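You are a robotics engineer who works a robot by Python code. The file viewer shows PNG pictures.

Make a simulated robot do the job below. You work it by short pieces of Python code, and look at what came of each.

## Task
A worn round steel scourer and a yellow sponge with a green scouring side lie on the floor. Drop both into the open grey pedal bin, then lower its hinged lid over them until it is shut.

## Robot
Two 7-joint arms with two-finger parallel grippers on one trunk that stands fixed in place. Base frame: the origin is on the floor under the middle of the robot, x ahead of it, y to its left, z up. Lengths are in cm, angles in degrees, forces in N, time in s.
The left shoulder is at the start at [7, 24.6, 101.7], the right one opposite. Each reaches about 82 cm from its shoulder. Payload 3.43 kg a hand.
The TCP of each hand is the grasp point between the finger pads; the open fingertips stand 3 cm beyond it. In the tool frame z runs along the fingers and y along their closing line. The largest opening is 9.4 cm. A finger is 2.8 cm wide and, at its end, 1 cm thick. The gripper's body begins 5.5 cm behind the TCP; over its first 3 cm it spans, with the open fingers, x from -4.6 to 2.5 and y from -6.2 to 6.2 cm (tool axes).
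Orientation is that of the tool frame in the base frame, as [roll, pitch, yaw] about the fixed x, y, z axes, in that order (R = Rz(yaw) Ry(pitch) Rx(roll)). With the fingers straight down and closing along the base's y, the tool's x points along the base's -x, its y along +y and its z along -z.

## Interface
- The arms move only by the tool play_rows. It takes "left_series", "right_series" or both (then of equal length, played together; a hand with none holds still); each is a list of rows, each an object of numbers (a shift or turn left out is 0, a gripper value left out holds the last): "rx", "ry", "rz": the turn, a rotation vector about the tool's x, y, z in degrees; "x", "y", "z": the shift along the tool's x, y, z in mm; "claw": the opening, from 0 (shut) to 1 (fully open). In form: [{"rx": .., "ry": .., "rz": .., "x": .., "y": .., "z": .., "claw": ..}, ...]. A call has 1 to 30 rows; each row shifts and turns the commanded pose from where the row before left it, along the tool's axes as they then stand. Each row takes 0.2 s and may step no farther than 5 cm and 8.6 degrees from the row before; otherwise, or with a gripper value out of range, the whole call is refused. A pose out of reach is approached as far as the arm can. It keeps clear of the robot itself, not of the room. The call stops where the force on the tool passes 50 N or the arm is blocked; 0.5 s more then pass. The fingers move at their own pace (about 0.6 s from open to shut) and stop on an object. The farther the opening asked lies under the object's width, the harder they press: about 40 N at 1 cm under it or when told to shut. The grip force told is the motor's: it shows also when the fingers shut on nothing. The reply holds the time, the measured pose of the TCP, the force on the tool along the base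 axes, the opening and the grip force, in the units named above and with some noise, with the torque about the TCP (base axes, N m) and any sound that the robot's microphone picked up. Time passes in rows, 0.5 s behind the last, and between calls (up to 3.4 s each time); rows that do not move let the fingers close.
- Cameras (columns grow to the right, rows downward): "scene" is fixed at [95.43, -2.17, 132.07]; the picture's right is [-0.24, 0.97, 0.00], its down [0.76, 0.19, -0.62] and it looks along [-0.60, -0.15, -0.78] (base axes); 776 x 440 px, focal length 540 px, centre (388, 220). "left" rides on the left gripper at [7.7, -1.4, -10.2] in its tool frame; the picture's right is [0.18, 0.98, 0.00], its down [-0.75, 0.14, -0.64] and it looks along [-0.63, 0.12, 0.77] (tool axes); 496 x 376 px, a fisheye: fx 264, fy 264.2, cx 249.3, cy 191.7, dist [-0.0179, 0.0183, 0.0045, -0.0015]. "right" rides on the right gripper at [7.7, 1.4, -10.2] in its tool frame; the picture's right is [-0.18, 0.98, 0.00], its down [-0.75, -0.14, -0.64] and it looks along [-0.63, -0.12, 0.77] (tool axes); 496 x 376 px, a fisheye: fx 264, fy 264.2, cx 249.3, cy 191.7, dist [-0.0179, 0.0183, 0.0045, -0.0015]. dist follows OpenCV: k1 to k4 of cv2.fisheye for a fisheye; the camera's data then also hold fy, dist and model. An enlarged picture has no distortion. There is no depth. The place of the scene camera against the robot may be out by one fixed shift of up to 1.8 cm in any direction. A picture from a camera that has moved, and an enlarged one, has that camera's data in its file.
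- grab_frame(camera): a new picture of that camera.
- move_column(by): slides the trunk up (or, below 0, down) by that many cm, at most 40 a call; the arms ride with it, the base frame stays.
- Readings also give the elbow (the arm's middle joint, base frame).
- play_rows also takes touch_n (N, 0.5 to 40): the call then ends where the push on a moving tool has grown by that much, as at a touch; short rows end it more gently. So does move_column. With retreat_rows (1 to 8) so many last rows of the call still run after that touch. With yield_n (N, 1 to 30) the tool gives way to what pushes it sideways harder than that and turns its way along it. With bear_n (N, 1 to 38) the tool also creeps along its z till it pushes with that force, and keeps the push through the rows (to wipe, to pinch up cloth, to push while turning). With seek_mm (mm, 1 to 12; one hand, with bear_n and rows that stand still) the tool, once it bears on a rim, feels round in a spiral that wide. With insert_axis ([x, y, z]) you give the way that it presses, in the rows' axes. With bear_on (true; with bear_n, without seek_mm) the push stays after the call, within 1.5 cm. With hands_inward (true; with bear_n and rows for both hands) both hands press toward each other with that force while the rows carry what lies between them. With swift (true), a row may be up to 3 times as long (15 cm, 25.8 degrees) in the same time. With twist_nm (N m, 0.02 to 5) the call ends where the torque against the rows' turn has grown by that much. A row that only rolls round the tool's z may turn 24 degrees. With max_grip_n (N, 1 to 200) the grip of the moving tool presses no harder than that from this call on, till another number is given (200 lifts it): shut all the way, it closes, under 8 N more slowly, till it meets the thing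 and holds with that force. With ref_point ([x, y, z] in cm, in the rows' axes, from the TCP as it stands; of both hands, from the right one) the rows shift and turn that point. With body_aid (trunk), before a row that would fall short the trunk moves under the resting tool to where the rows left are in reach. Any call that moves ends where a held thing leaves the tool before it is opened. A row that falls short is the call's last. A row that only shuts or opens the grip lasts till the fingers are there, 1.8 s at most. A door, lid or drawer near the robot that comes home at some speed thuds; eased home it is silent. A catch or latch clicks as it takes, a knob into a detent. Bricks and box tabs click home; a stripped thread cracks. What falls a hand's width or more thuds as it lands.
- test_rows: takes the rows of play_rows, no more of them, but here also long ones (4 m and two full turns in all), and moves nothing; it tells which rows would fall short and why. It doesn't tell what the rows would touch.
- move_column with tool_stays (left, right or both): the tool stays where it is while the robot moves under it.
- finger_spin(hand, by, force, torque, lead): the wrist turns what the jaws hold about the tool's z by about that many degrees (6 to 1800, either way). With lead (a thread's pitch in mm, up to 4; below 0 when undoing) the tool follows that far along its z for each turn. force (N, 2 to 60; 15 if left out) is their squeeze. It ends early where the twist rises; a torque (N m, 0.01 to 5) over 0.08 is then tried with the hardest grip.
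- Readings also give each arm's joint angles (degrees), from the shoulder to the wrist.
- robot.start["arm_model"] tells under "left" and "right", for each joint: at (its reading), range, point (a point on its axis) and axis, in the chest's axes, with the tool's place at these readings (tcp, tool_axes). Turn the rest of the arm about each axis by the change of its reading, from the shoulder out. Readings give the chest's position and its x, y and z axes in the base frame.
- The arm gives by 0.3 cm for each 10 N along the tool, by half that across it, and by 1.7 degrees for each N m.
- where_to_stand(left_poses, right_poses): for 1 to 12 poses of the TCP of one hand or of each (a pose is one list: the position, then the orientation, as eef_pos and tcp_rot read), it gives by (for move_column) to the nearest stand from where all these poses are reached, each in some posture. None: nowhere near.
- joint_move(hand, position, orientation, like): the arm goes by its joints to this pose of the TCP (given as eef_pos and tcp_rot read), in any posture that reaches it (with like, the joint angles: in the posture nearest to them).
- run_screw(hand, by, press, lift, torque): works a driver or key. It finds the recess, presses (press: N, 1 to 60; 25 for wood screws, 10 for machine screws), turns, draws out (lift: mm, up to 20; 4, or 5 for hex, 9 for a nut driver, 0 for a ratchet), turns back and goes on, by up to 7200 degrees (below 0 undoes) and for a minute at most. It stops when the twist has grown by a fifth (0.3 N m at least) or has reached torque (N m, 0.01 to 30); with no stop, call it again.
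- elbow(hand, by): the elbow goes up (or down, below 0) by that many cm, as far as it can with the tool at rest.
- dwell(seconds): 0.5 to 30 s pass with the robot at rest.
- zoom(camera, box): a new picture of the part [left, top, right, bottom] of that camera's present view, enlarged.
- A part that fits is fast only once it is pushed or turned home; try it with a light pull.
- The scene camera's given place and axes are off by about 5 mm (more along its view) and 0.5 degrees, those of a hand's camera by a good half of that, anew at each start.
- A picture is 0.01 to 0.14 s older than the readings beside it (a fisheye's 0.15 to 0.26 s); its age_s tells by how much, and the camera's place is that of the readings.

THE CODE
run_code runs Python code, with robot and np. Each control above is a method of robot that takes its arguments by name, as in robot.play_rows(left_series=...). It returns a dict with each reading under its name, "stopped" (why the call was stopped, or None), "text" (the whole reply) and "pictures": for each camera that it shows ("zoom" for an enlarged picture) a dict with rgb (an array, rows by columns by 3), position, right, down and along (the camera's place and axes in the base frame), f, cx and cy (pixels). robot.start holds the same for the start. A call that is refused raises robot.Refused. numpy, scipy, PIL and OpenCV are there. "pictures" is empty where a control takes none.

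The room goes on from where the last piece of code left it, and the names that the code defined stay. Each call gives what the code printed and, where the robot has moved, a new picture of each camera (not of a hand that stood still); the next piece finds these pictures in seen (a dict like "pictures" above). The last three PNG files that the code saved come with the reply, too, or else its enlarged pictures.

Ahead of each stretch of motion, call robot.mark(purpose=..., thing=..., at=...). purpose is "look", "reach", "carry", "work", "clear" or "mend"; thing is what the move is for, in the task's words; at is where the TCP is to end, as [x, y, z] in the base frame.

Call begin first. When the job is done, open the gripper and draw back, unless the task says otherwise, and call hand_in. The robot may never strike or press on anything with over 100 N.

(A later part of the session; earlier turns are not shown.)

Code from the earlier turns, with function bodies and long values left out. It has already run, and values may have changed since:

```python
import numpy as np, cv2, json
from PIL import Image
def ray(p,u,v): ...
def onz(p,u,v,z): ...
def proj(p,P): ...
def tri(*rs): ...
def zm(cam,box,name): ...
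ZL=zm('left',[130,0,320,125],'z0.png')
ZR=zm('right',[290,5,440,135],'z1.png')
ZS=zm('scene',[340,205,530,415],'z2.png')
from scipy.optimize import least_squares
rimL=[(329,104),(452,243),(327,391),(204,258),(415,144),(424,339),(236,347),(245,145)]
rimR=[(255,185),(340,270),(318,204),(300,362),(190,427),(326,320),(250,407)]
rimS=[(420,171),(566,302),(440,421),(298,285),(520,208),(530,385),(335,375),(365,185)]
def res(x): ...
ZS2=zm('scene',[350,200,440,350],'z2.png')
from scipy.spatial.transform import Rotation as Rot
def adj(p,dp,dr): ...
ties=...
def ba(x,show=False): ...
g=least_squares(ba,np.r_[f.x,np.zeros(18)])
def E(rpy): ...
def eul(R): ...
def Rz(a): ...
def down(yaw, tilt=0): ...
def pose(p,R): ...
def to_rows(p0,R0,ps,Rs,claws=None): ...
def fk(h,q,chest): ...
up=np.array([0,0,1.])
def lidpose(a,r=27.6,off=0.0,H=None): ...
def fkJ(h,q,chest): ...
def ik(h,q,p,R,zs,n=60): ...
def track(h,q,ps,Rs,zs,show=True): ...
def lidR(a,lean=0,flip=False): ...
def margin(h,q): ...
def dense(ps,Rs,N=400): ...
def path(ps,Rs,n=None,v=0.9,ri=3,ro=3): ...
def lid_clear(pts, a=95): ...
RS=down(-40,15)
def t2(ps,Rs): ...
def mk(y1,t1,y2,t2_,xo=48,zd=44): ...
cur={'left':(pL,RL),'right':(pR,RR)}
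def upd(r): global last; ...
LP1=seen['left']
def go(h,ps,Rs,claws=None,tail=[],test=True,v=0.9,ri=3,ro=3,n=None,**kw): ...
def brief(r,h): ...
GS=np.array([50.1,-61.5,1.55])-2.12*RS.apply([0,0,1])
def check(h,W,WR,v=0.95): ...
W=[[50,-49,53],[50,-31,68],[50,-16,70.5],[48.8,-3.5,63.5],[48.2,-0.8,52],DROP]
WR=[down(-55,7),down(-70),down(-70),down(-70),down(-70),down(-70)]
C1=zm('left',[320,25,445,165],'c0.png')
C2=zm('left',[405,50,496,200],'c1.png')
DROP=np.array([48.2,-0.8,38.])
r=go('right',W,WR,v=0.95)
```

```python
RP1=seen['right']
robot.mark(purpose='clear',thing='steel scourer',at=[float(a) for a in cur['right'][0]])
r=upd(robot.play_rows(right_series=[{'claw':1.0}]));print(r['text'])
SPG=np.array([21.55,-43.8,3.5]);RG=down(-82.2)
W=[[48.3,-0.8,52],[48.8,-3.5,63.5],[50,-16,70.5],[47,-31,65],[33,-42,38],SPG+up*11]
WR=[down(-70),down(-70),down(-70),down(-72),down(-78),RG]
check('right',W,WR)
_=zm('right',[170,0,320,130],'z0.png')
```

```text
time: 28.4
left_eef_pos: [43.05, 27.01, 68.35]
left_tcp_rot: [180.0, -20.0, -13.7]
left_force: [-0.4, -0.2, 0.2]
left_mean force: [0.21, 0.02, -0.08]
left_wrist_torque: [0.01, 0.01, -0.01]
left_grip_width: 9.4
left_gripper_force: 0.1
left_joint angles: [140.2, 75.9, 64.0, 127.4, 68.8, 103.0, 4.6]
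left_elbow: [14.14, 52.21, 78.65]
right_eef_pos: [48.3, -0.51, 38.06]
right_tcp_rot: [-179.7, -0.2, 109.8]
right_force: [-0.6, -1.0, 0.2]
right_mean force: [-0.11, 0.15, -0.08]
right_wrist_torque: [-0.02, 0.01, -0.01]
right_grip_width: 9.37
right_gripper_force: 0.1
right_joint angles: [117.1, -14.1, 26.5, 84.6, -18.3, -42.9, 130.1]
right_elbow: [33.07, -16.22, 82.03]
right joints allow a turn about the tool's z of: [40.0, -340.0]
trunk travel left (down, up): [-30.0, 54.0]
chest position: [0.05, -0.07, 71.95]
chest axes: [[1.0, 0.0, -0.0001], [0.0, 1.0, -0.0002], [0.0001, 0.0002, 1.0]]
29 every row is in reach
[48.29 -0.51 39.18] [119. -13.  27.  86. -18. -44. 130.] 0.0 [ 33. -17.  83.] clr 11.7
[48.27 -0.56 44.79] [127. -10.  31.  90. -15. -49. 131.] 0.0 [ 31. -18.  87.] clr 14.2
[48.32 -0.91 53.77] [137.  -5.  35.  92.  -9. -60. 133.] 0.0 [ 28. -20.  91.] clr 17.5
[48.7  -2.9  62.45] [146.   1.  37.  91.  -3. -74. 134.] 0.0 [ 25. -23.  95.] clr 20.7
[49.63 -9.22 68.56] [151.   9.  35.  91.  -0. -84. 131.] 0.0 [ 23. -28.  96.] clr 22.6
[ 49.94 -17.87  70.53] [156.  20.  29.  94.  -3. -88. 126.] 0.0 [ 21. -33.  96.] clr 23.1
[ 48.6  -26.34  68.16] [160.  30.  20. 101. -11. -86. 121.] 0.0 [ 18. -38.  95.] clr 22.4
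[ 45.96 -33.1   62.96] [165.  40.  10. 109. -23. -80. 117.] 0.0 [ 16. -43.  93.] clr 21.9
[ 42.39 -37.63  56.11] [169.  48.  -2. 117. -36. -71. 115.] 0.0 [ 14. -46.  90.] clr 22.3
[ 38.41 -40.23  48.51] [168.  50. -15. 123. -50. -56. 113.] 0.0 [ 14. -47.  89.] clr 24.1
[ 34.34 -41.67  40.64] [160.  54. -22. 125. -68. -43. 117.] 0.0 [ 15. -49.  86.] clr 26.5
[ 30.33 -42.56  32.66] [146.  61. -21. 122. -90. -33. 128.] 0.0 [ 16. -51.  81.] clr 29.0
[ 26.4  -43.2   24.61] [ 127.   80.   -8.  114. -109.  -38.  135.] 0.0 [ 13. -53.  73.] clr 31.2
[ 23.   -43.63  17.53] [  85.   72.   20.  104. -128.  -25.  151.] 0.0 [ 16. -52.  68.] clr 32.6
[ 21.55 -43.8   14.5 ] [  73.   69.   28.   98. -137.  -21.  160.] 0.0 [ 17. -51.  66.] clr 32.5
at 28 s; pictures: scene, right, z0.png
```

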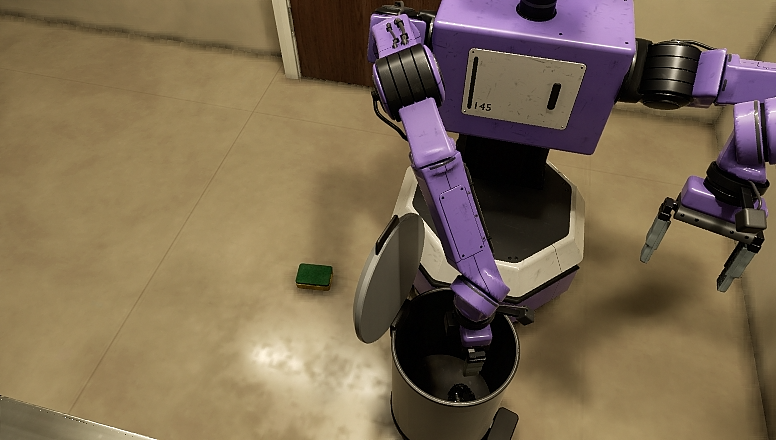

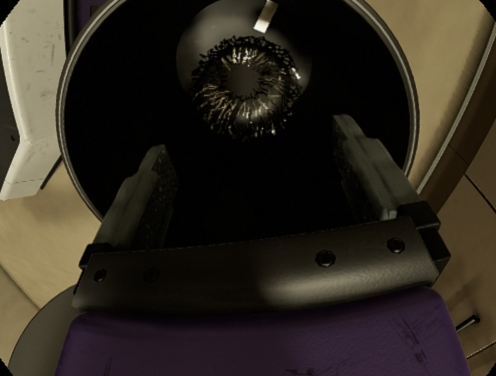

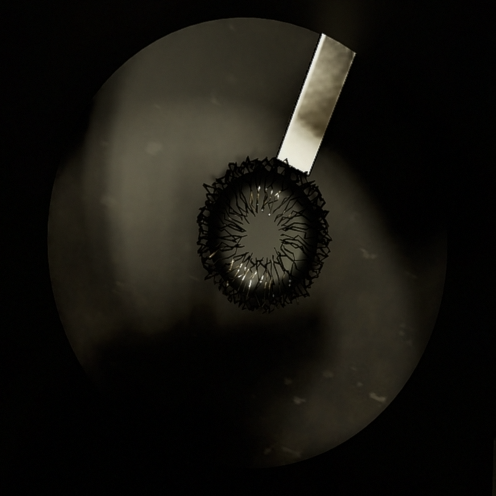

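```python
p0,R0=cur['right']
t=robot.test_rows(right_series=to_rows(p0,R0,W+[SPG]+W[::-1]+[DROP],WR+[RG]+WR[::-1]+[down(-70)]))['text'];print(t)
if t=='every row is in reach':
    robot.mark(purpose='reach',thing='yellow sponge',at=[float(a) for a in SPG])
    r=go('right',W,WR,v=0.95);print(r['text'])
```

```text
every row is in reach
time: 36.3
left_eef_pos: [43.09, 26.88, 68.37]
left_tcp_rot: [180.0, -20.0, -13.7]
left_force: [-0.6, 0.3, -0.3]
left_wrist_torque: [0.0, 0.02, -0.03]
left_grip_width: 9.4
left_gripper_force: 0.0
left_joint angles: [140.2, 75.9, 64.0, 127.4, 68.8, 103.0, 4.6]
left_elbow: [14.14, 52.21, 78.65]
right_eef_pos: [21.86, -44.13, 14.69]
right_tcp_rot: [179.5, 0.4, 98.2]
right_force: [0.2, -0.4, 1.3]
right_wrist_torque: [0.0, 0.01, 0.0]
right_grip_width: 9.37
right_gripper_force: 0.1
right_joint angles: [144.0, 114.9, -19.5, 98.1, -120.3, -48.5, 118.5]
right_elbow: [1.67, -50.46, 59.51]
right joints allow a turn about the tool's z of: [70.0, -300.0]
trunk travel left (down, up): [-30.0, 54.0]
chest position: [0.04, -0.08, 71.97]
chest axes: [[1.0, 0.0001, -0.0001], [-0.0001, 1.0, 0.0], [0.0001, 0.0, 1.0]]
at 36 s; pictures: scene, right
```

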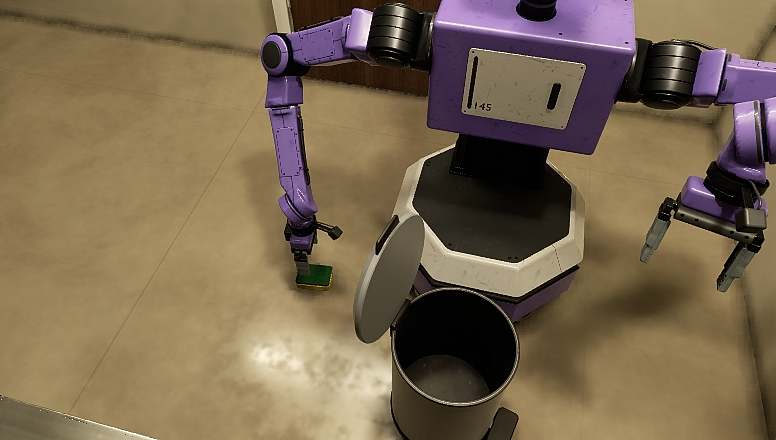

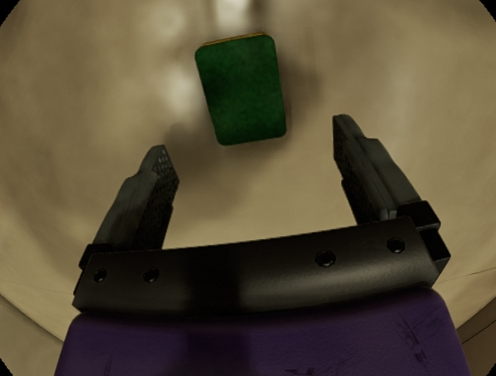

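```python
p=seen['right'];im=p['rgb'].astype(int)
m=((im[...,1]>im[...,0]+10)&(im[...,1]>im[...,2]+8)).astype(np.uint8)
c=max(cv2.findContours(m,cv2.RETR_EXTERNAL,cv2.CHAIN_APPROX_NONE)[0],key=cv2.contourArea)[:,0]
P=np.array([onz(p,u,v,3.1)[:2] for u,v in c],np.float32);print(cv2.minAreaRect(P))
```

```text
((21.3743896484375, -43.49909210205078), (6.427829742431641, 9.405068397521973), 7.753170013427734)
at 36 s; pictures: none, as the robot has not moved
```

```python
SPG=np.array([21.4,-43.6,3.55])
robot.mark(purpose='reach',thing='yellow sponge',at=[float(a) for a in SPG])
r=go('right',[SPG],[RG],v=0.5,ri=2,ro=4,tail=[{'x':0},{'claw':0.0}],max_grip_n=15)
brief(r,'right')
DROP=np.array([48.0,-1.0,38.5])
W=[[22.6,-43.6,14.5],[33,-42,38],[47,-31,65],[50,-16,70.5],[48.8,-3.5,63.5],[48.1,-1.0,52],DROP]
WR=[RG,down(-78),down(-72),down(-70),down(-70),down(-70),down(-70)]
check('right',W,WR,v=1.03)
```

```text
t 43.4 stopped None {'right_eef_pos': [21.39, -43.53, 3.25], 'right_tcp_rot': [-179.7, -0.1, 97.7], 'right_force': [0.5, 0.4, 1.2], 'right_mean force': [-0.05, -0.01, 0.47], 'right_wrist_torque': [0.04, -0.01, 0.02], 'right_grip_width': 4.24, 'right_gripper_force': 9.0, 'right_joint angles': [162.7, 135.8, -30.0, 68.2, -122.8, -42.7, 100.1], 'right_elbow': [3.13, -43.98, 50.65]} []
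29 every row is in reach
[ 21.46 -43.55   4.47] [ 161.  134.  -29.   72. -123.  -44.  103.] 0.0 [  3. -44.  51.] clr 32.6
[ 21.97 -43.61  10.57] [ 152.  123.  -25.   89. -121.  -49.  113.] 0.0 [  1. -48.  56.] clr 32.6
[ 24.17 -43.47  20.08] [ 139.  103.  -15.  108. -114.  -51.  126.] 0.0 [  4. -53.  65.] clr 32.4
[ 28.11 -42.94  29.02] [ 140.   68.  -20.  119. -101.  -33.  134.] 0.0 [ 16. -52.  78.] clr 30.1
[ 32.77 -42.05  37.58] [154.  54. -22. 124. -75. -36. 119.] 0.0 [ 16. -49.  85.] clr 27.5
[ 37.37 -40.73  46.12] [165.  50. -17. 123. -54. -50. 112.] 0.0 [ 14. -47.  89.] clr 24.8
[ 41.73 -38.28  54.52] [168.  45.  -6. 118. -37. -65. 111.] 0.0 [ 14. -45.  91.] clr 22.4
[ 45.62 -33.74  62.22] [166.  38.   7. 110. -22. -77. 114.] 0.0 [ 16. -42.  93.] clr 21.9
[ 48.53 -26.53  68.07] [161.  28.  18. 101. -10. -84. 118.] 0.0 [ 18. -38.  96.] clr 22.4
[ 49.96 -17.28  70.54] [156.  17.  28.  94.  -1. -87. 124.] 0.0 [ 21. -32.  97.] clr 23.1
[49.52 -8.01 67.88] [151.   7.  34.  91.   1. -82. 130.] 0.0 [ 23. -26.  96.] clr 22.4
[48.5  -2.11 60.41] [145.  -2.  36.  92.  -2. -70. 132.] 0.0 [ 26. -22.  94.] clr 19.8
[48.07 -0.96 50.73] [135.  -8.  33.  93.  -9. -55. 130.] 0.0 [ 29. -19.  90.] clr 16.6
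[48.   -0.94 42.17] [125. -13.  28.  90. -14. -45. 129.] 0.0 [ 31. -17.  86.] clr 12.9
[48.  -1.  38.5] [119. -15.  25.  87. -16. -41. 128.] 0.0 [ 32. -16.  83.] clr 11.3
at 43 s; pictures: scene, right
```

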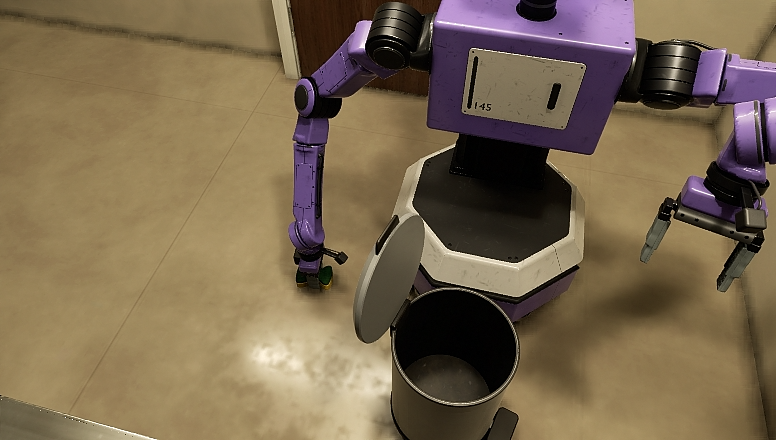

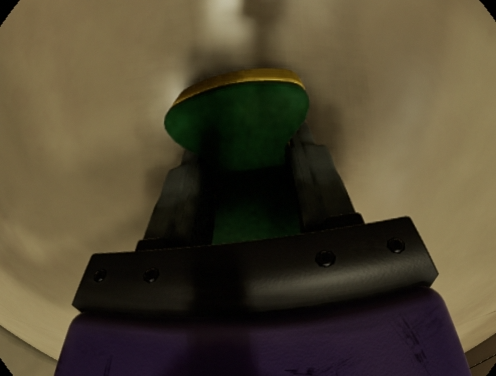

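```python
W[2]=[47,-31,65.5];W[3]=[50,-16,71]
robot.mark(purpose='carry',thing='yellow sponge',at=[float(a) for a in DROP])
r=go('right',W,WR,v=1.02);brief(r,'right')
```

```text
t 50.1 stopped None {'right_eef_pos': [47.96, -1.35, 38.75], 'right_tcp_rot': [-180.0, -0.2, 110.0], 'right_force': [-0.4, 0.1, -0.2], 'right_wrist_torque': [-0.01, 0.02, 0.02], 'right_grip_width': 3.48, 'right_gripper_force': 11.8, 'right_joint angles': [119.8, -14.4, 25.3, 87.8, -16.0, -40.7, 127.8], 'right_elbow': [32.34, -16.18, 83.37]} []
at 50 s; pictures: scene, right
```

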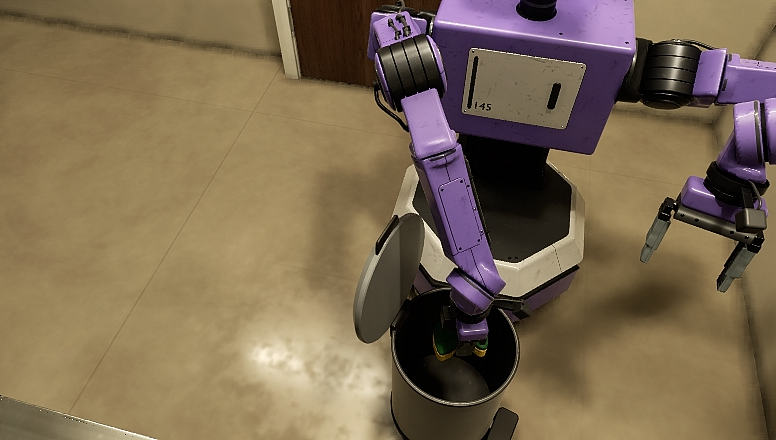

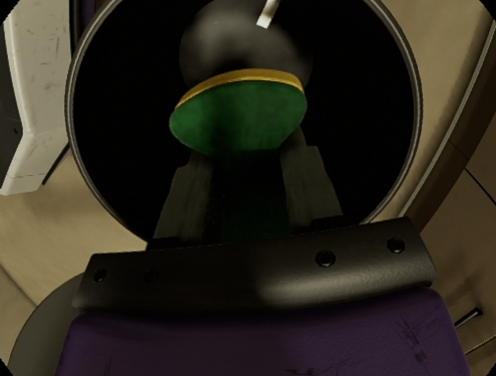

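```python
robot.mark(purpose='clear',thing='yellow sponge',at=[float(a) for a in cur['right'][0]])
r=upd(robot.play_rows(right_series=[{'claw':1.0}]));brief(r,'right')
D1=zm('right',[160,0,330,150],'z0.png')
RP2=robot.grab_frame(camera='right')['pictures']['right']
```

```text
t 50.8 stopped None {'right_eef_pos': [47.96, -1.35, 38.77], 'right_tcp_rot': [-180.0, -0.2, 110.0], 'right_force': [0.0, 0.1, -0.1], 'right_mean force': [0.15, -0.04, -0.14], 'right_wrist_torque': [0.01, -0.01, -0.01], 'right_grip_width': 9.38, 'right_gripper_force': 0.1, 'right_joint angles': [119.9, -14.4, 25.3, 87.9, -16.0, -40.6, 127.8], 'right_elbow': [32.47, -15.9, 83.74]} ['heard: thud']
at 51 s; pictures: scene, right, z0.png
```

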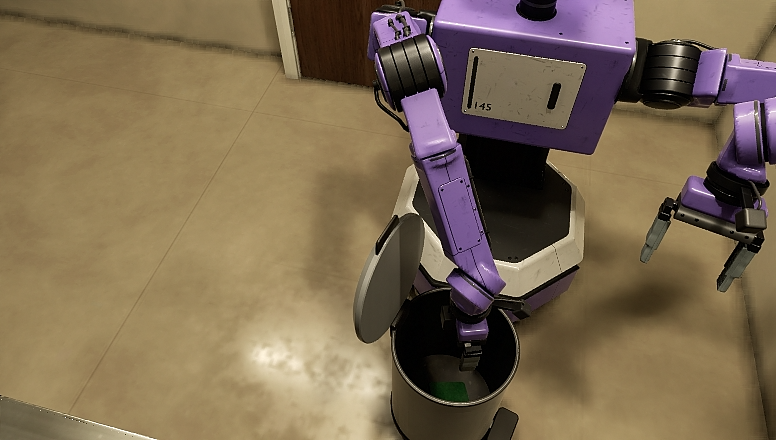

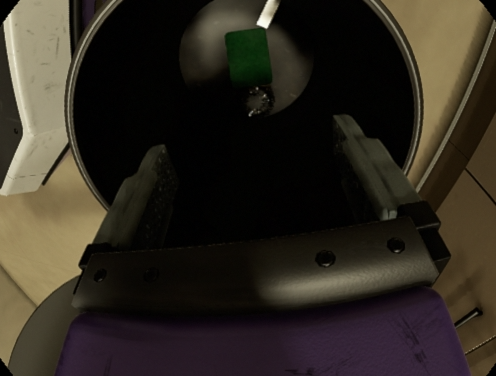

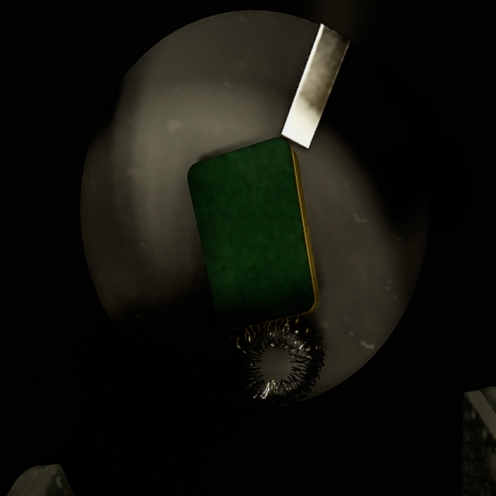

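```python
from scipy.ndimage import map_coordinates, gaussian_filter
lidpts=[('L',C2,[(140,230),(200,170),(300,103),(400,59),(485,42),(94,345),(107,395),(160,450),(250,471),(350,459),(450,425)]),
('L',ZL,[(231,40),(228,115),(180,292),(150,350),(120,380),(102,340),(106,250),(130,150),(160,70),(195,8)]),
('S',ZS2,[(476,100),(465,175),(445,240),(362,368),(335,405),(308,421),(287,385),(295,300),(330,200),(375,115),(420,62),(450,48)])]
rimpts=[('L',ZL,rimL),('R',ZR,rimR),('S',ZS,rimS),
('L',C1,[(230,111),(358,240),(165,470),(32,330),(65,215),(130,146),(320,148),(270,432),(70,434)]),
('R',RP2,[(66,115),(423,115),(82,195),(412,178),(82,25),(403,35)]),
('L',LP1,[(404,90),(460,6),(460,198),(418,30),(420,160)])]
def axes(yaw):
    f_=np.array([np.cos(np.radians(yaw)),np.sin(np.radians(yaw)),0]);return f_,np.array([f_[1],-f_[0],0])
def circ_res(q,pts,C,u,v,r):
    th=np.linspace(0,2*np.pi,1441);P=C+r*(np.outer(np.cos(th),u)+np.outer(np.sin(th),v));out=[]
    for uv in pts:
        o,d=ray(q,*uv);D=P-o;dist=np.linalg.norm(np.cross(D,d),axis=1);i=dist.argmin()
        tg=-np.sin(th[i])*u+np.cos(th[i])*v;nn=np.cross(d,tg);nn/=np.linalg.norm(nn)
        out.append(D[i]@nn)
    return out
ties['hinge near']=ties['hinge near'][:2];
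def ba2(x,show=False):
    c={'S':(x[4:7],x[7:10]),'L':(x[10:13],x[13:16]),'R':(x[16:19],x[19:22])}
    def cam(n,p):
        if p is C1 or p is C2 or p is LP1: return adj(p,x[28:31],x[31:34])
        if p is RP2: return adj(p,x[34:37],x[37:40])
        return adj(p,*c[n])
    r=[]
    for n,p,pts in rimpts:
        e=np.array(circ_res(cam(n,p),pts,x[:3],np.array([1.,0,0]),np.array([0,1.,0]),x[3]));r+=list(e/0.12)
        if show:print('rim',n,e)
    f_,h_=axes(x[22]);a=np.radians(x[23]);e_=np.cos(a)*f_+np.sin(a)*up
    C=np.r_[x[:2],0]+f_*x[24]+up*x[25]
    for n,p,pts in lidpts:
        e=np.array(circ_res(cam(n,p),pts,C,h_,e_,x[26]));r+=list(e/0.1)
        if show:print('lid',n,e)
    for k,t in ties.items():
        rs=[ray(cam(n,p),u,v) for n,p,u,v in t];P,e=tri(*rs)
        for o,d in rs: r+=list(np.cross(P-o,d)/0.2)
        if k.startswith('sp') or k.startswith('sc'): r.append((P[2]-3.1)/0.4)
        if k.startswith('sc'): r+=list((P[:2]-[50.05,-61.4])/0.4)
        if show:print(k,P,'lid frame',np.array([(P-C)@h_,(P-C)@e_,(P-C)@np.cross(h_,e_)]),'bin frame',np.array([(P-x[:3])@f_,P[2]]))
    r+=list(x[4:7]/1.0)+list(x[7:10]/0.4)+list(x[10:22]/0.25)+list(x[27:40]/0.25)
    return np.array(r)
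g2=least_squares(ba2,np.r_[g.x,76.5,95,-12.8,47,12.2,np.zeros(13)],loss='soft_l1',diff_step=None,x_scale=1.0);print(g2.x);_=ba2(g2.x,True)
x=g2.x;a=np.radians(x[23]);M=np.array([[np.cos(a),-np.sin(a)],[np.sin(a),np.cos(a)]])
for dz in (0.3,0.6):
    c0=np.array([0,x[2]+dz]);c1=x[24:26];print('hinge',np.linalg.solve(np.eye(2)-M,c1-M@c0))
E1=zm('scene',[380,290,425,340],'z0.png')
```

```text
[ 47.53  -2.28  34.54  12.31  -0.74  -0.75  -0.59  -0.34  -0.59   0.49
  -0.28   0.24   0.13   0.01   0.13  -0.05   0.14  -0.    -0.08   0.16
  -0.02  -0.14  75.59  93.58 -13.21  47.25  12.26  -0.    -0.17  -0.26
   0.31  -0.02  -0.11  -0.1    0.22   0.18  -1.     0.12  -0.05   0.03]
rim L [-0.07  0.11  0.1   0.01  0.    0.02 -0.06  0.1 ]
rim R [-0.1  -0.01 -0.08  0.09 -0.08  0.1  -0.08]
rim S [-0.05 -0.04 -0.04  0.1  -0.05  0.11  0.07  0.13]
rim L [-0.01 -0.01  0.05 -0.07 -0.03  0.06 -0.03 -0.1  -0.13]
rim R [ 0.49  0.11 -0.19 -0.14 -0.13  0.02]
rim L [-0.1   0.21  0.02 -0.14  0.4 ]
lid L [ 0.03 -0.16 -0.15  0.08  0.11  0.03 -0.14  0.06  0.06 -0.09 -0.11]
lid L [-0.1   0.08  0.09 -0.03  0.09 -0.04  0.11  0.05 -0.01 -0.01]
lid S [ 0.02  0.08  0.15 -0.66 -0.23  0.16  0.01  0.04 -0.01  0.01 -0.02 -0.07]
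hinge near [ 41.21 -13.09  35.54] lid frame [ -3.43 -11.75  -0.43] bin frame [-12.05  35.54]
hinge far [ 48.02 -14.66  34.98] lid frame [  3.55 -12.33  -0.58] bin frame [-11.86  34.98]
handle near [ 40.49 -15.79  61.32] lid frame [-3.46 14.15  0.75] bin frame [-14.84  61.32]
handle far [ 47.11 -17.42  61.62] lid frame [ 3.36 14.45  0.65] bin frame [-14.76  61.62]
hb near [ 40.22 -15.4   59.04] lid frame [-3.82 11.85  0.58] bin frame [-14.53  59.04]
hb far [ 47.69 -17.17  59.25] lid frame [ 3.85 12.05  0.42] bin frame [-14.38  59.25]
scourer top [ 50.27 -61.73   3.04] lid frame [ 17.45 -41.39  46.37] bin frame [-56.9    3.04]
sp corner1 [ 25.39 -47.98   3.13] lid frame [-10.07 -41.75  39.25] bin frame [-49.77   3.13]
sp corner2 [ 24.09 -38.61   3.24] lid frame [-13.67 -42.19  30.51] bin frame [-41.02   3.24]
hinge [-12.43  34.84]
hinge [-12.29  34.99]
at 54 s; pictures: z0.png
```

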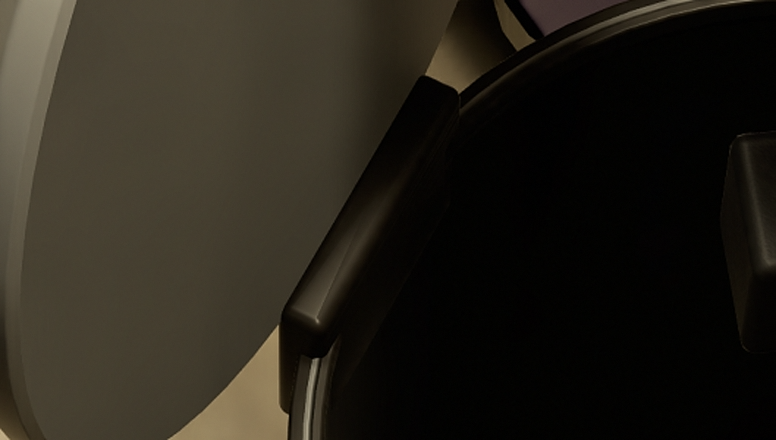

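```python
fr,hx=axes(76.2);BIN=np.array([47.55,-2.3,34.5]);HINGE=np.r_[BIN[:2],34.8]-12.35*fr
def tabpose(a,r=28.2,lean=20,off=0.72,side=-2.0):
    return lidpose(a,r,off)[0]+side*hx,lidR(a,lean,True)
print(HINGE,lidpose(93.7,26.7,0.72)[0])
pl,Rl_=cur['left'];pr_,Rr_=cur['right']
WRt=[[48.2,-1.2,52],[48.8,-3.5,63.5],[50,-16,70.5],[47,-33,69],[40,-52,60]];WRR=[down(-70)]*5
for dz in (0,4):
  for lean in (15,20,25):
    ps=[pl]*5+[tabpose(93.7,34,lean)[0]]+[tabpose(a,28.2,lean)[0]+up*dz for a in (93.7,80,65,50,35,20,10,0,-2)]+[tabpose(0,34,lean)[0]+up*dz,tabpose(0,39,lean,side=-7)[0]+up*(6+dz)]
    Rs=[Rl_]*5+[lidR(a,lean,True) for a in (93.7,93.7,80,65,50,35,20,10,0,-2,0,0)]
    ll=to_rows(pl,Rl_,ps,Rs);rr=to_rows(pr_,Rr_,WRt,WRR);rr+=[{'x':0}]*(len(ll)-len(rr))
    print(dz,lean,robot.test_rows(left_series=ll,right_series=rr)['text'])
    if lean==20 and dz==0: track('left',np.array(last['left_joint angles']),ps[5:],Rs[5:],72)
```

```text
[ 44.6  -14.29  34.8 ] [ 44.02 -16.66  61.4 ]
0 15 every row is in reach
0 20 every row is in reach
[ 41.97 -16.64  68.68] q [127. -10.  81.  80.  80.  96.  43.] err 0.0 elb [30. 17. 89.] wr [ 35. -16.  87.]
[ 42.06 -16.28  62.89] q [122. -10.  78.  84.  76.  90.  50.] err 0.0 elb [31. 17. 86.] wr [ 35. -16.  81.]
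[43.66 -9.75 62.7 ] q [116.  12.  80. 102.  75.  79.  57.] err 0.0 elb [33. 28. 84.] wr [38. -5. 80.]
[45.35 -2.88 60.66] q [107.  34.  82. 114.  75.  65.  56.] err 0.0 elb [32. 38. 79.] wr [41.  6. 77.]
[46.85  3.25 56.87] q [ 93.  51.  84. 118.  85.  50.  44.] err 0.0 elb [27. 45. 73.] wr [43. 16. 71.]
[48.07  8.22 51.56] q [ 75.  61.  90. 113. 110.  40.  14.] err 0.0 elb [23. 48. 68.] wr [45. 24. 62.]
[48.92 11.68 45.12] q [ 53.  60. 102.  99. 137.  46. -24.] err 0.0 elb [21. 48. 62.] wr [47. 30. 51.]
[49.26 13.03 40.41] q [ 43.  54. 106.  86. 147.  58. -42.] err 0.0 elb [21. 46. 58.] wr [47. 32. 44.]
[49.39 13.57 35.52] q [ 37.  44. 108.  69. 150.  73. -57.] err 0.0 elb [21. 43. 54.] wr [47. 32. 36.]
[49.39 13.58 34.54] q [ 36.  41. 108.  64. 150.  77. -60.] err 0.0 elb [22. 42. 54.] wr [47. 32. 34.]
[50.77 19.2  35.52] q [ 39.  45. 107.  60. 147.  85. -61.] err 0.0 elb [22. 43. 55.] wr [49. 38. 36.]
[47.11 25.25 41.52] q [ 37.  62. 110.  77. 150.  85. -58.] err 0.0 elb [17. 49. 60.] wr [45. 44. 42.]
0 25 every row is in reach
4 15 every row is in reach
4 20 every row is in reach
4 25 every row is in reach
at 58 s; pictures: scene
```

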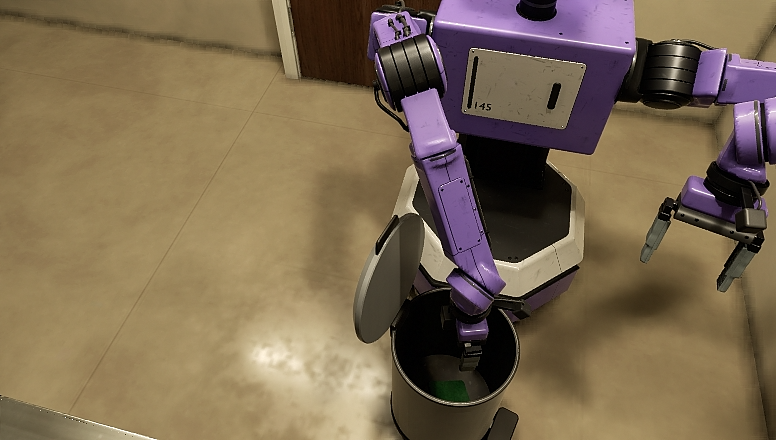

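```python
LEAN=16
WRt=[[48.2,-1.2,52],[48.8,-3.5,63.5],[50,-16,70.5],[48,-32,69.5],[44,-46,64]]
robot.mark(purpose='clear',thing='yellow sponge',at=WRt[-1])
r=go('right',WRt,WRR,v=0.98);brief(r,'right')
G,RGd=tabpose(93.7,28.2,LEAN,side=-1.6)
PREL=G-6*RGd.apply([0,0,1]);print(G,PREL)
if r['stopped'] is None:
    robot.mark(purpose='reach',thing='hinged lid of the pedal bin',at=[float(a) for a in G])
    r=go('left',[[42,0,70.5],PREL],[lidR(92,17.5,True),RGd],v=0.9,claws=lambda n:np.linspace(1,0.42,n));brief(r,'left')
```

```text
t 62.3 stopped None {'right_eef_pos': [43.92, -45.83, 63.91], 'right_tcp_rot': [179.8, -0.3, 109.9], 'right_force': [0.1, 0.3, 0.4], 'right_wrist_torque': [-0.02, -0.02, 0.0], 'right_grip_width': 9.38, 'right_gripper_force': 0.1, 'right_joint angles': [169.7, 76.5, 19.0, 102.3, -35.9, -116.8, 125.5], 'right_elbow': [11.19, -52.44, 79.19]} []
[ 42.44 -16.38  62.89] [ 40.75 -16.34  68.65]
t 65.6 stopped None {'left_eef_pos': [40.87, -16.32, 68.79], 'left_tcp_rot': [-176.3, -15.7, -14.5], 'left_force': [-0.5, -0.5, 0.1], 'left_wrist_torque': [0.02, 0.02, -0.01], 'left_grip_width': 3.99, 'left_gripper_force': 0.0, 'left_joint angles': [127.5, -9.7, 81.0, 79.1, 83.1, 98.4, 41.6], 'left_elbow': [29.42, 17.04, 88.76]} []
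at 66 s; pictures: scene, right, left
```

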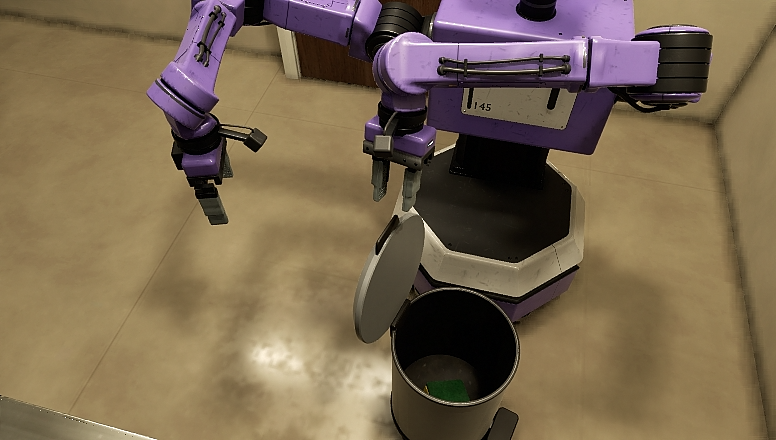

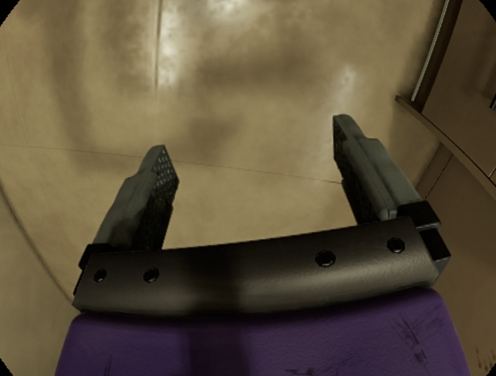

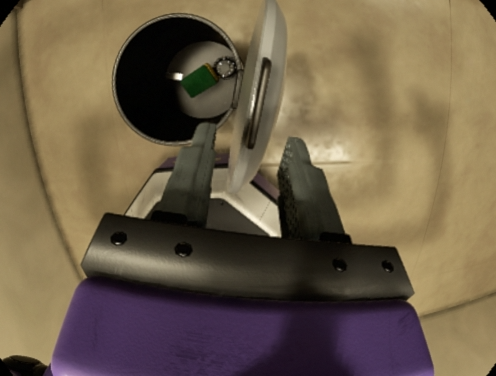

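```python
def overlay(p,pts,name,col=(255,0,0)):
    im=p['rgb'].copy()
    for u,v in proj(p,np.array(pts)): cv2.circle(im,(int(round(u)),int(round(v))),2,col,-1)
    Image.fromarray(im).save(name)
F1=zm('left',[205,40,315,165],'z0.png');F2=zm('scene',[360,170,430,265],'z1.png')
tabm=[lidpose(93.7,r_,o_)[0]+s_*hx for r_ in (24.2,26.9) for o_ in (0.4,1.05) for s_ in (-3.85,3.85)]
pl,Rl_=cur['left']
tips=[pl+Rl_.apply([a,b,3]) for a in(-1.4,1.4) for b in(-3,-2,2,3)]
overlay(F1,tabm+tips,'z0.png');SC2=(g2.x[4:7],g2.x[7:10]);overlay(adj(F2,*SC2),tabm+tips,'z1.png')
th=np.linspace(0,2*np.pi,24,endpoint=False)
rimm=[BIN+12.3*np.array([np.cos(t),np.sin(t),0]) for t in th]
F3=zm('left',[105,5,255,155],'z2.png');overlay(F3,rimm+[HINGE+3.5*hx,HINGE-3.5*hx],'z2.png')
```

```text
at 70 s; pictures: z0.png, z1.png, z2.png
```

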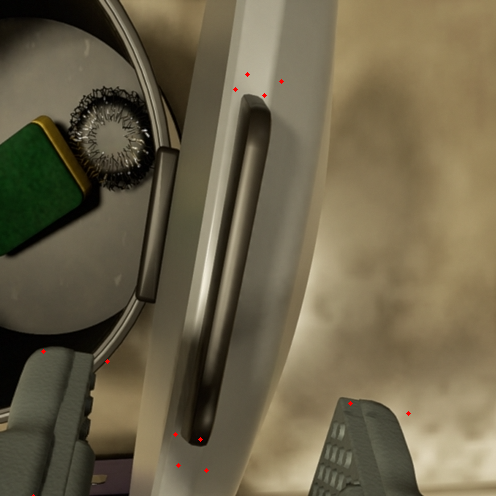

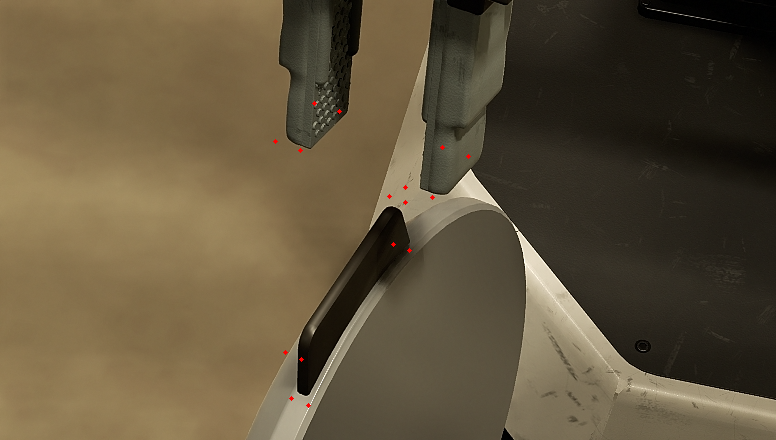

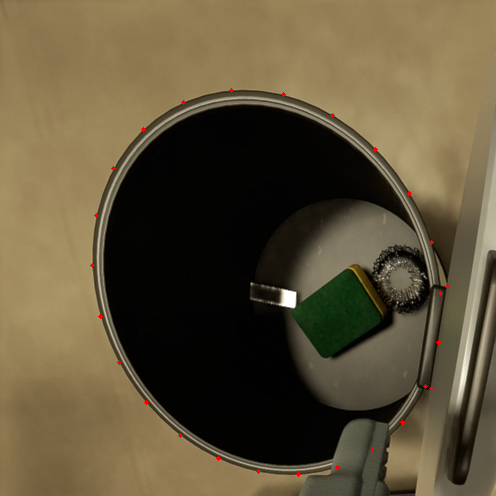

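```python
G,RGd=tabpose(94,28.15,LEAN,side=-1.6,off=0.68);print(G)
robot.mark(purpose='reach',thing='hinged lid of the pedal bin',at=[float(a) for a in G])
r=go('left',[G],[RGd],n=12,ri=0,ro=0,touch_n=4);brief(r,'left')
if r['stopped'] is None:
    r=upd(robot.play_rows(left_series=[{'claw':0.0}],max_grip_n=12));brief(r,'left')
F1=zm('left',[190,70,320,215],'z0.png');F2=zm('scene',[355,180,435,270],'z1.png')
```

```text
[ 42.42 -16.48  62.83]
t 72.7 stopped None {'left_eef_pos': [42.52, -16.32, 62.83], 'left_tcp_rot': [-175.7, -16.1, -15.0], 'left_force': [0.2, -0.3, -0.3], 'left_wrist_torque': [0.0, 0.03, 0.03], 'left_grip_width': 3.99, 'left_gripper_force': 0.0, 'left_joint angles': [121.5, -10.9, 77.1, 80.2, 79.8, 92.6, 45.5], 'left_elbow': [30.85, 16.47, 85.92]} []
t 75.7 stopped None {'left_eef_pos': [42.48, -16.35, 62.8], 'left_tcp_rot': [-176.2, -16.1, -15.2], 'left_force': [-0.8, 0.2, -1.4], 'left_mean force': [-0.18, -0.02, -0.04], 'left_wrist_torque': [-0.06, 0.0, -0.03], 'left_grip_width': 0.49, 'left_gripper_force': 12.9, 'left_joint angles': [121.3, -10.7, 77.2, 80.5, 79.7, 92.2, 45.8], 'left_elbow': [31.17, 16.38, 85.94]} []
at 76 s; pictures: scene, left, z0.png, z1.png
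```

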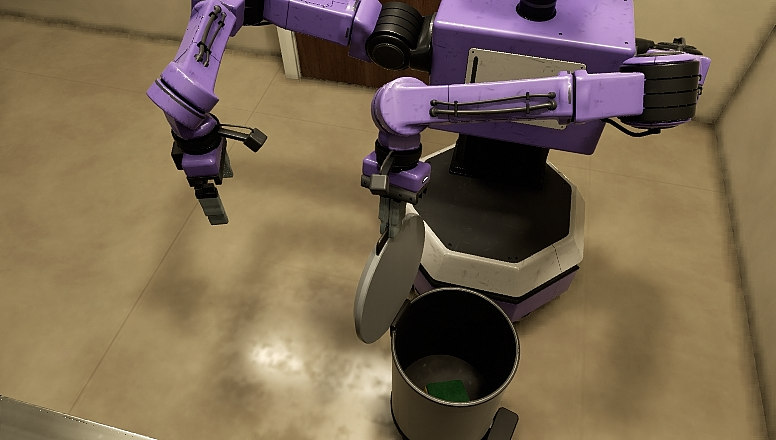

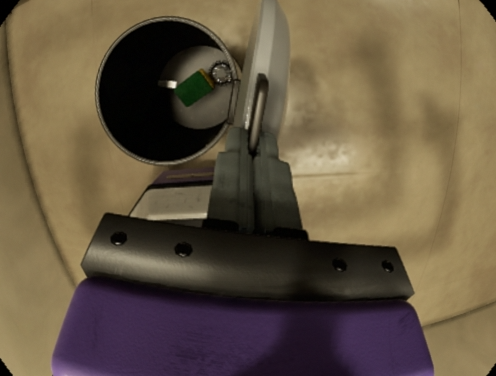

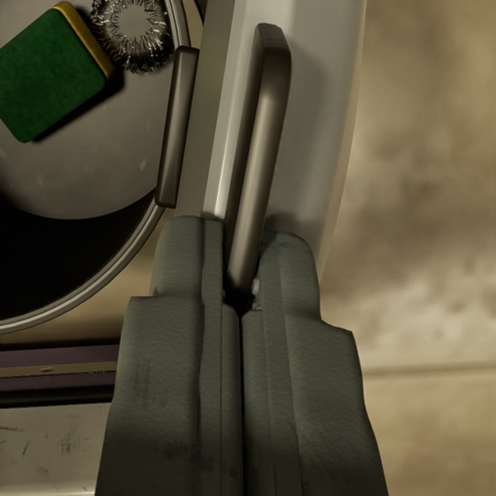

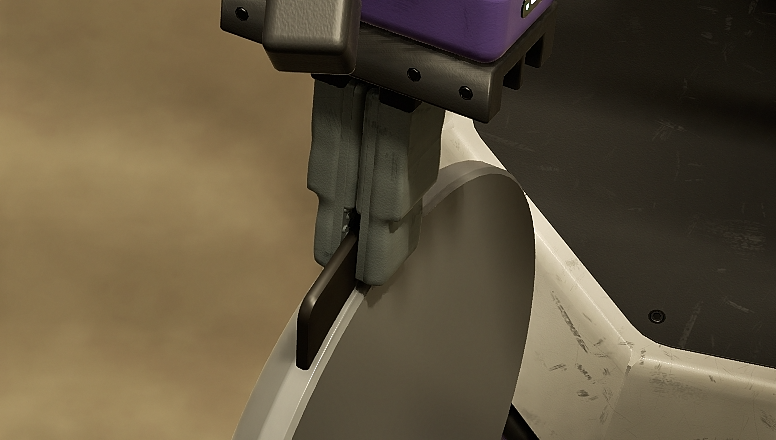

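```python
P94=np.array([42.5,-16.34,62.8]);R94=E([-175.95,-16.1,-15.1])
def arc(a):
    T=Rot.from_rotvec(hx*np.radians(a-94));return HINGE+T.apply(P94-HINGE),T*R94
n=22;k=np.arange(n);w=np.minimum(1,np.minimum((k+1)/4,(n-k)/5));angs=94-np.cumsum(w)/w.sum()*(94-7)
rows=to_rows(P94,R94,[arc(a)[0] for a in angs],[arc(a)[1] for a in angs])
t=robot.test_rows(left_series=rows)['text'];print(t,arc(7)[0],eul(arc(7)[1]),arc(0)[0])
if t=='every row is in reach':
    robot.mark(purpose='work',thing='hinged lid of the pedal bin',at=[float(a) for a in arc(0)[0]])
    r=upd(robot.play_rows(left_series=rows));brief(r,'left')
    F2=zm('scene',[380,275,560,420],'z1.png');F1=zm('left',[150,50,340,215],'z0.png')
```

```text
every row is in reach [49.73 13.11 38.75] [96.57 -2.08  2.22] [49.8  13.37 35.33]
t 80.6 stopped None {'left_eef_pos': [49.49, 13.06, 38.82], 'left_tcp_rot': [96.7, -2.0, 2.4], 'left_force': [1.9, -4.3, 0.6], 'left_wrist_torque': [0.08, 0.01, -0.08], 'left_grip_width': 0.5, 'left_gripper_force': 13.1, 'left_joint angles': [43.3, 49.0, 105.1, 77.5, 145.3, 67.2, -47.7], 'left_elbow': [22.11, 44.5, 57.05]} []
at 81 s; pictures: scene, left, z1.png, z0.png
```

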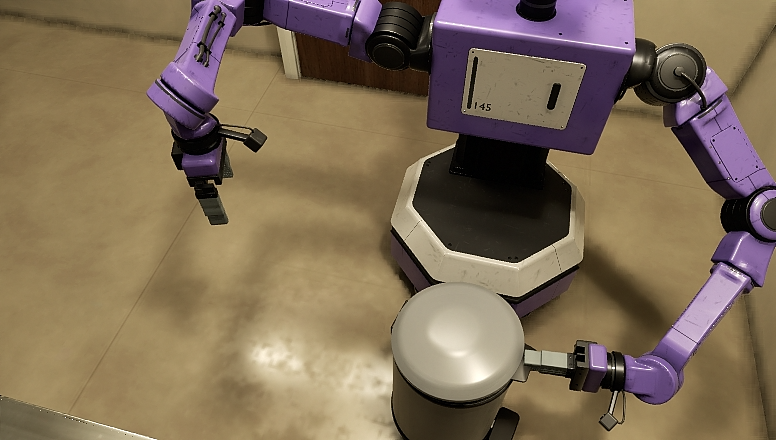

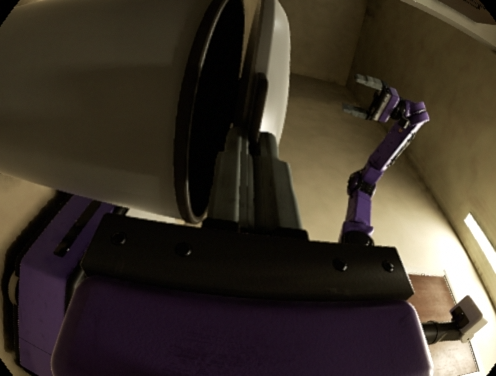

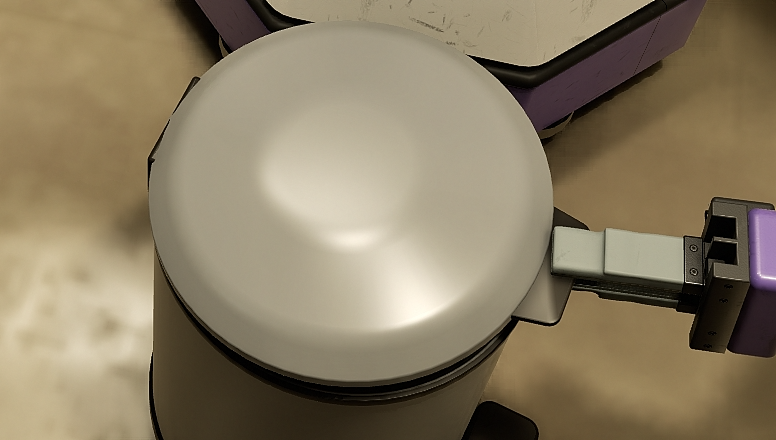

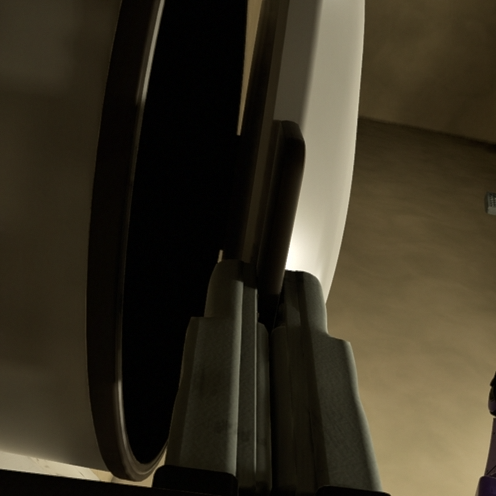

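```python
angs=np.r_[np.linspace(6,2,5),np.linspace(1.4,-2.2,9)]
rows=to_rows(*arc(7),[arc(a)[0] for a in angs],[arc(a)[1] for a in angs])
robot.mark(purpose='work',thing='hinged lid of the pedal bin',at=[float(a) for a in arc(0)[0]])
r=upd(robot.play_rows(left_series=rows,touch_n=3));print(r['text'])
F2=zm('scene',[380,275,560,420],'z1.png');F1=zm('left',[150,50,340,215],'z0.png')
Image.fromarray((255*(F1['rgb']/255.)**0.5).astype(np.uint8)).save('z0.png')
```

```text
time: 83.0
left_eef_pos: [49.69, 13.38, 35.97]
left_tcp_rot: [91.4, -0.4, 2.3]
left_force: [-2.0, -5.1, -0.1]
left_wrist_torque: [0.01, 0.06, 0.0]
left_grip_width: 0.5
left_gripper_force: 12.6
left_joint angles: [40.5, 42.8, 105.6, 66.5, 146.3, 77.0, -56.2]
left_elbow: [22.74, 42.4, 54.94]
right_eef_pos: [43.84, -45.96, 63.81]
right_tcp_rot: [179.9, -0.1, 109.9]
right_force: [-0.2, -1.0, 0.3]
right_wrist_torque: [-0.01, -0.01, 0.05]
right_grip_width: 9.38
right_gripper_force: 0.0
right_joint angles: [169.6, 76.4, 18.9, 102.2, -35.9, -116.7, 125.5]
right_elbow: [11.15, -52.34, 78.94]
left joints allow a turn about the tool's z of: [120.0, -230.0]
trunk travel left (down, up): [-30.0, 54.0]
chest position: [-0.12, -0.05, 71.98]
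chest axes: [[1.0, 0.0, -0.0002], [0.0, 1.0, 0.0003], [0.0002, -0.0003, 1.0]]
stopped in row 8 (left hand): the force on the tool changed by as much as was asked; the commanded pose now lies on the row's line, as far along as the tool got
at 83 s; pictures: scene, left, z1.png, z0.png
```

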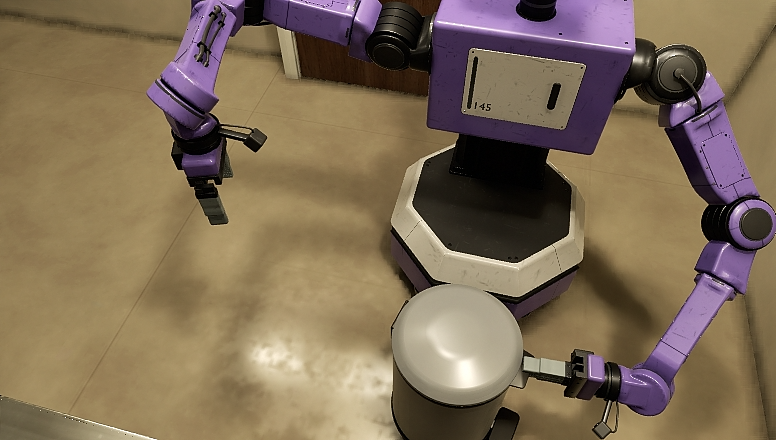

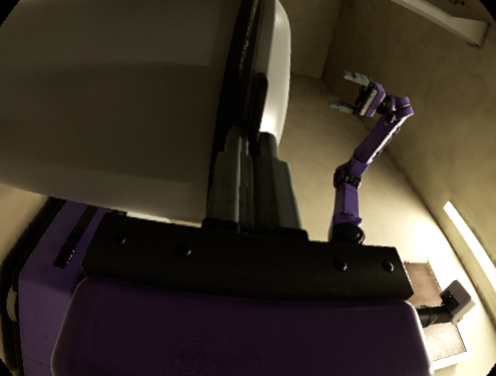

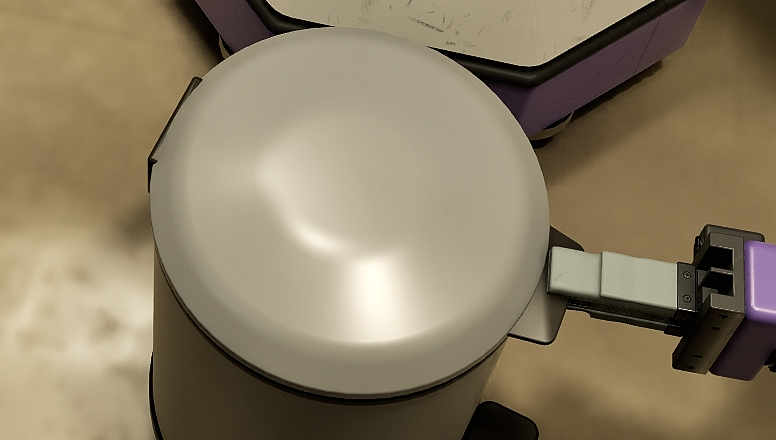

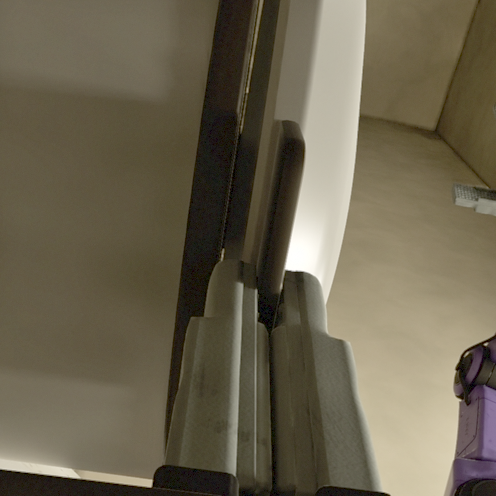

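```python
angs=np.linspace(1.0,-0.8,7)
rows=to_rows(*arc(1.3),[arc(a)[0]-fr*0.1*(i+1)/7 for i,a in enumerate(angs)],[arc(a)[1] for a in angs])
r=upd(robot.play_rows(left_series=rows,touch_n=6));brief(r,'left')
F2=zm('scene',[380,275,560,420],'z1.png');F1=zm('left',[150,50,340,215],'z0.png')
Image.fromarray((255*(F1['rgb']/255.)**0.5).astype(np.uint8)).save('z0.png')
```

```text
t 87.3 stopped stopped in row 7 (left hand): the force on the tool changed by as much as was asked; the commanded pose now lies on the row's line, as far along as the tool got {'left_eef_pos': [49.64, 13.28, 35.34], 'left_tcp_rot': [89.5, 0.1, 2.3], 'left_force': [-2.9, -1.1, 1.2], 'left_wrist_torque': [0.16, 0.02, 0.02], 'left_grip_width': 0.5, 'left_gripper_force': 12.7, 'left_joint angles': [39.9, 40.9, 105.8, 63.1, 146.4, 80.1, -58.6], 'left_elbow': [22.69, 41.31, 54.51]} []
at 87 s; pictures: scene, left, z1.png, z0.png
```

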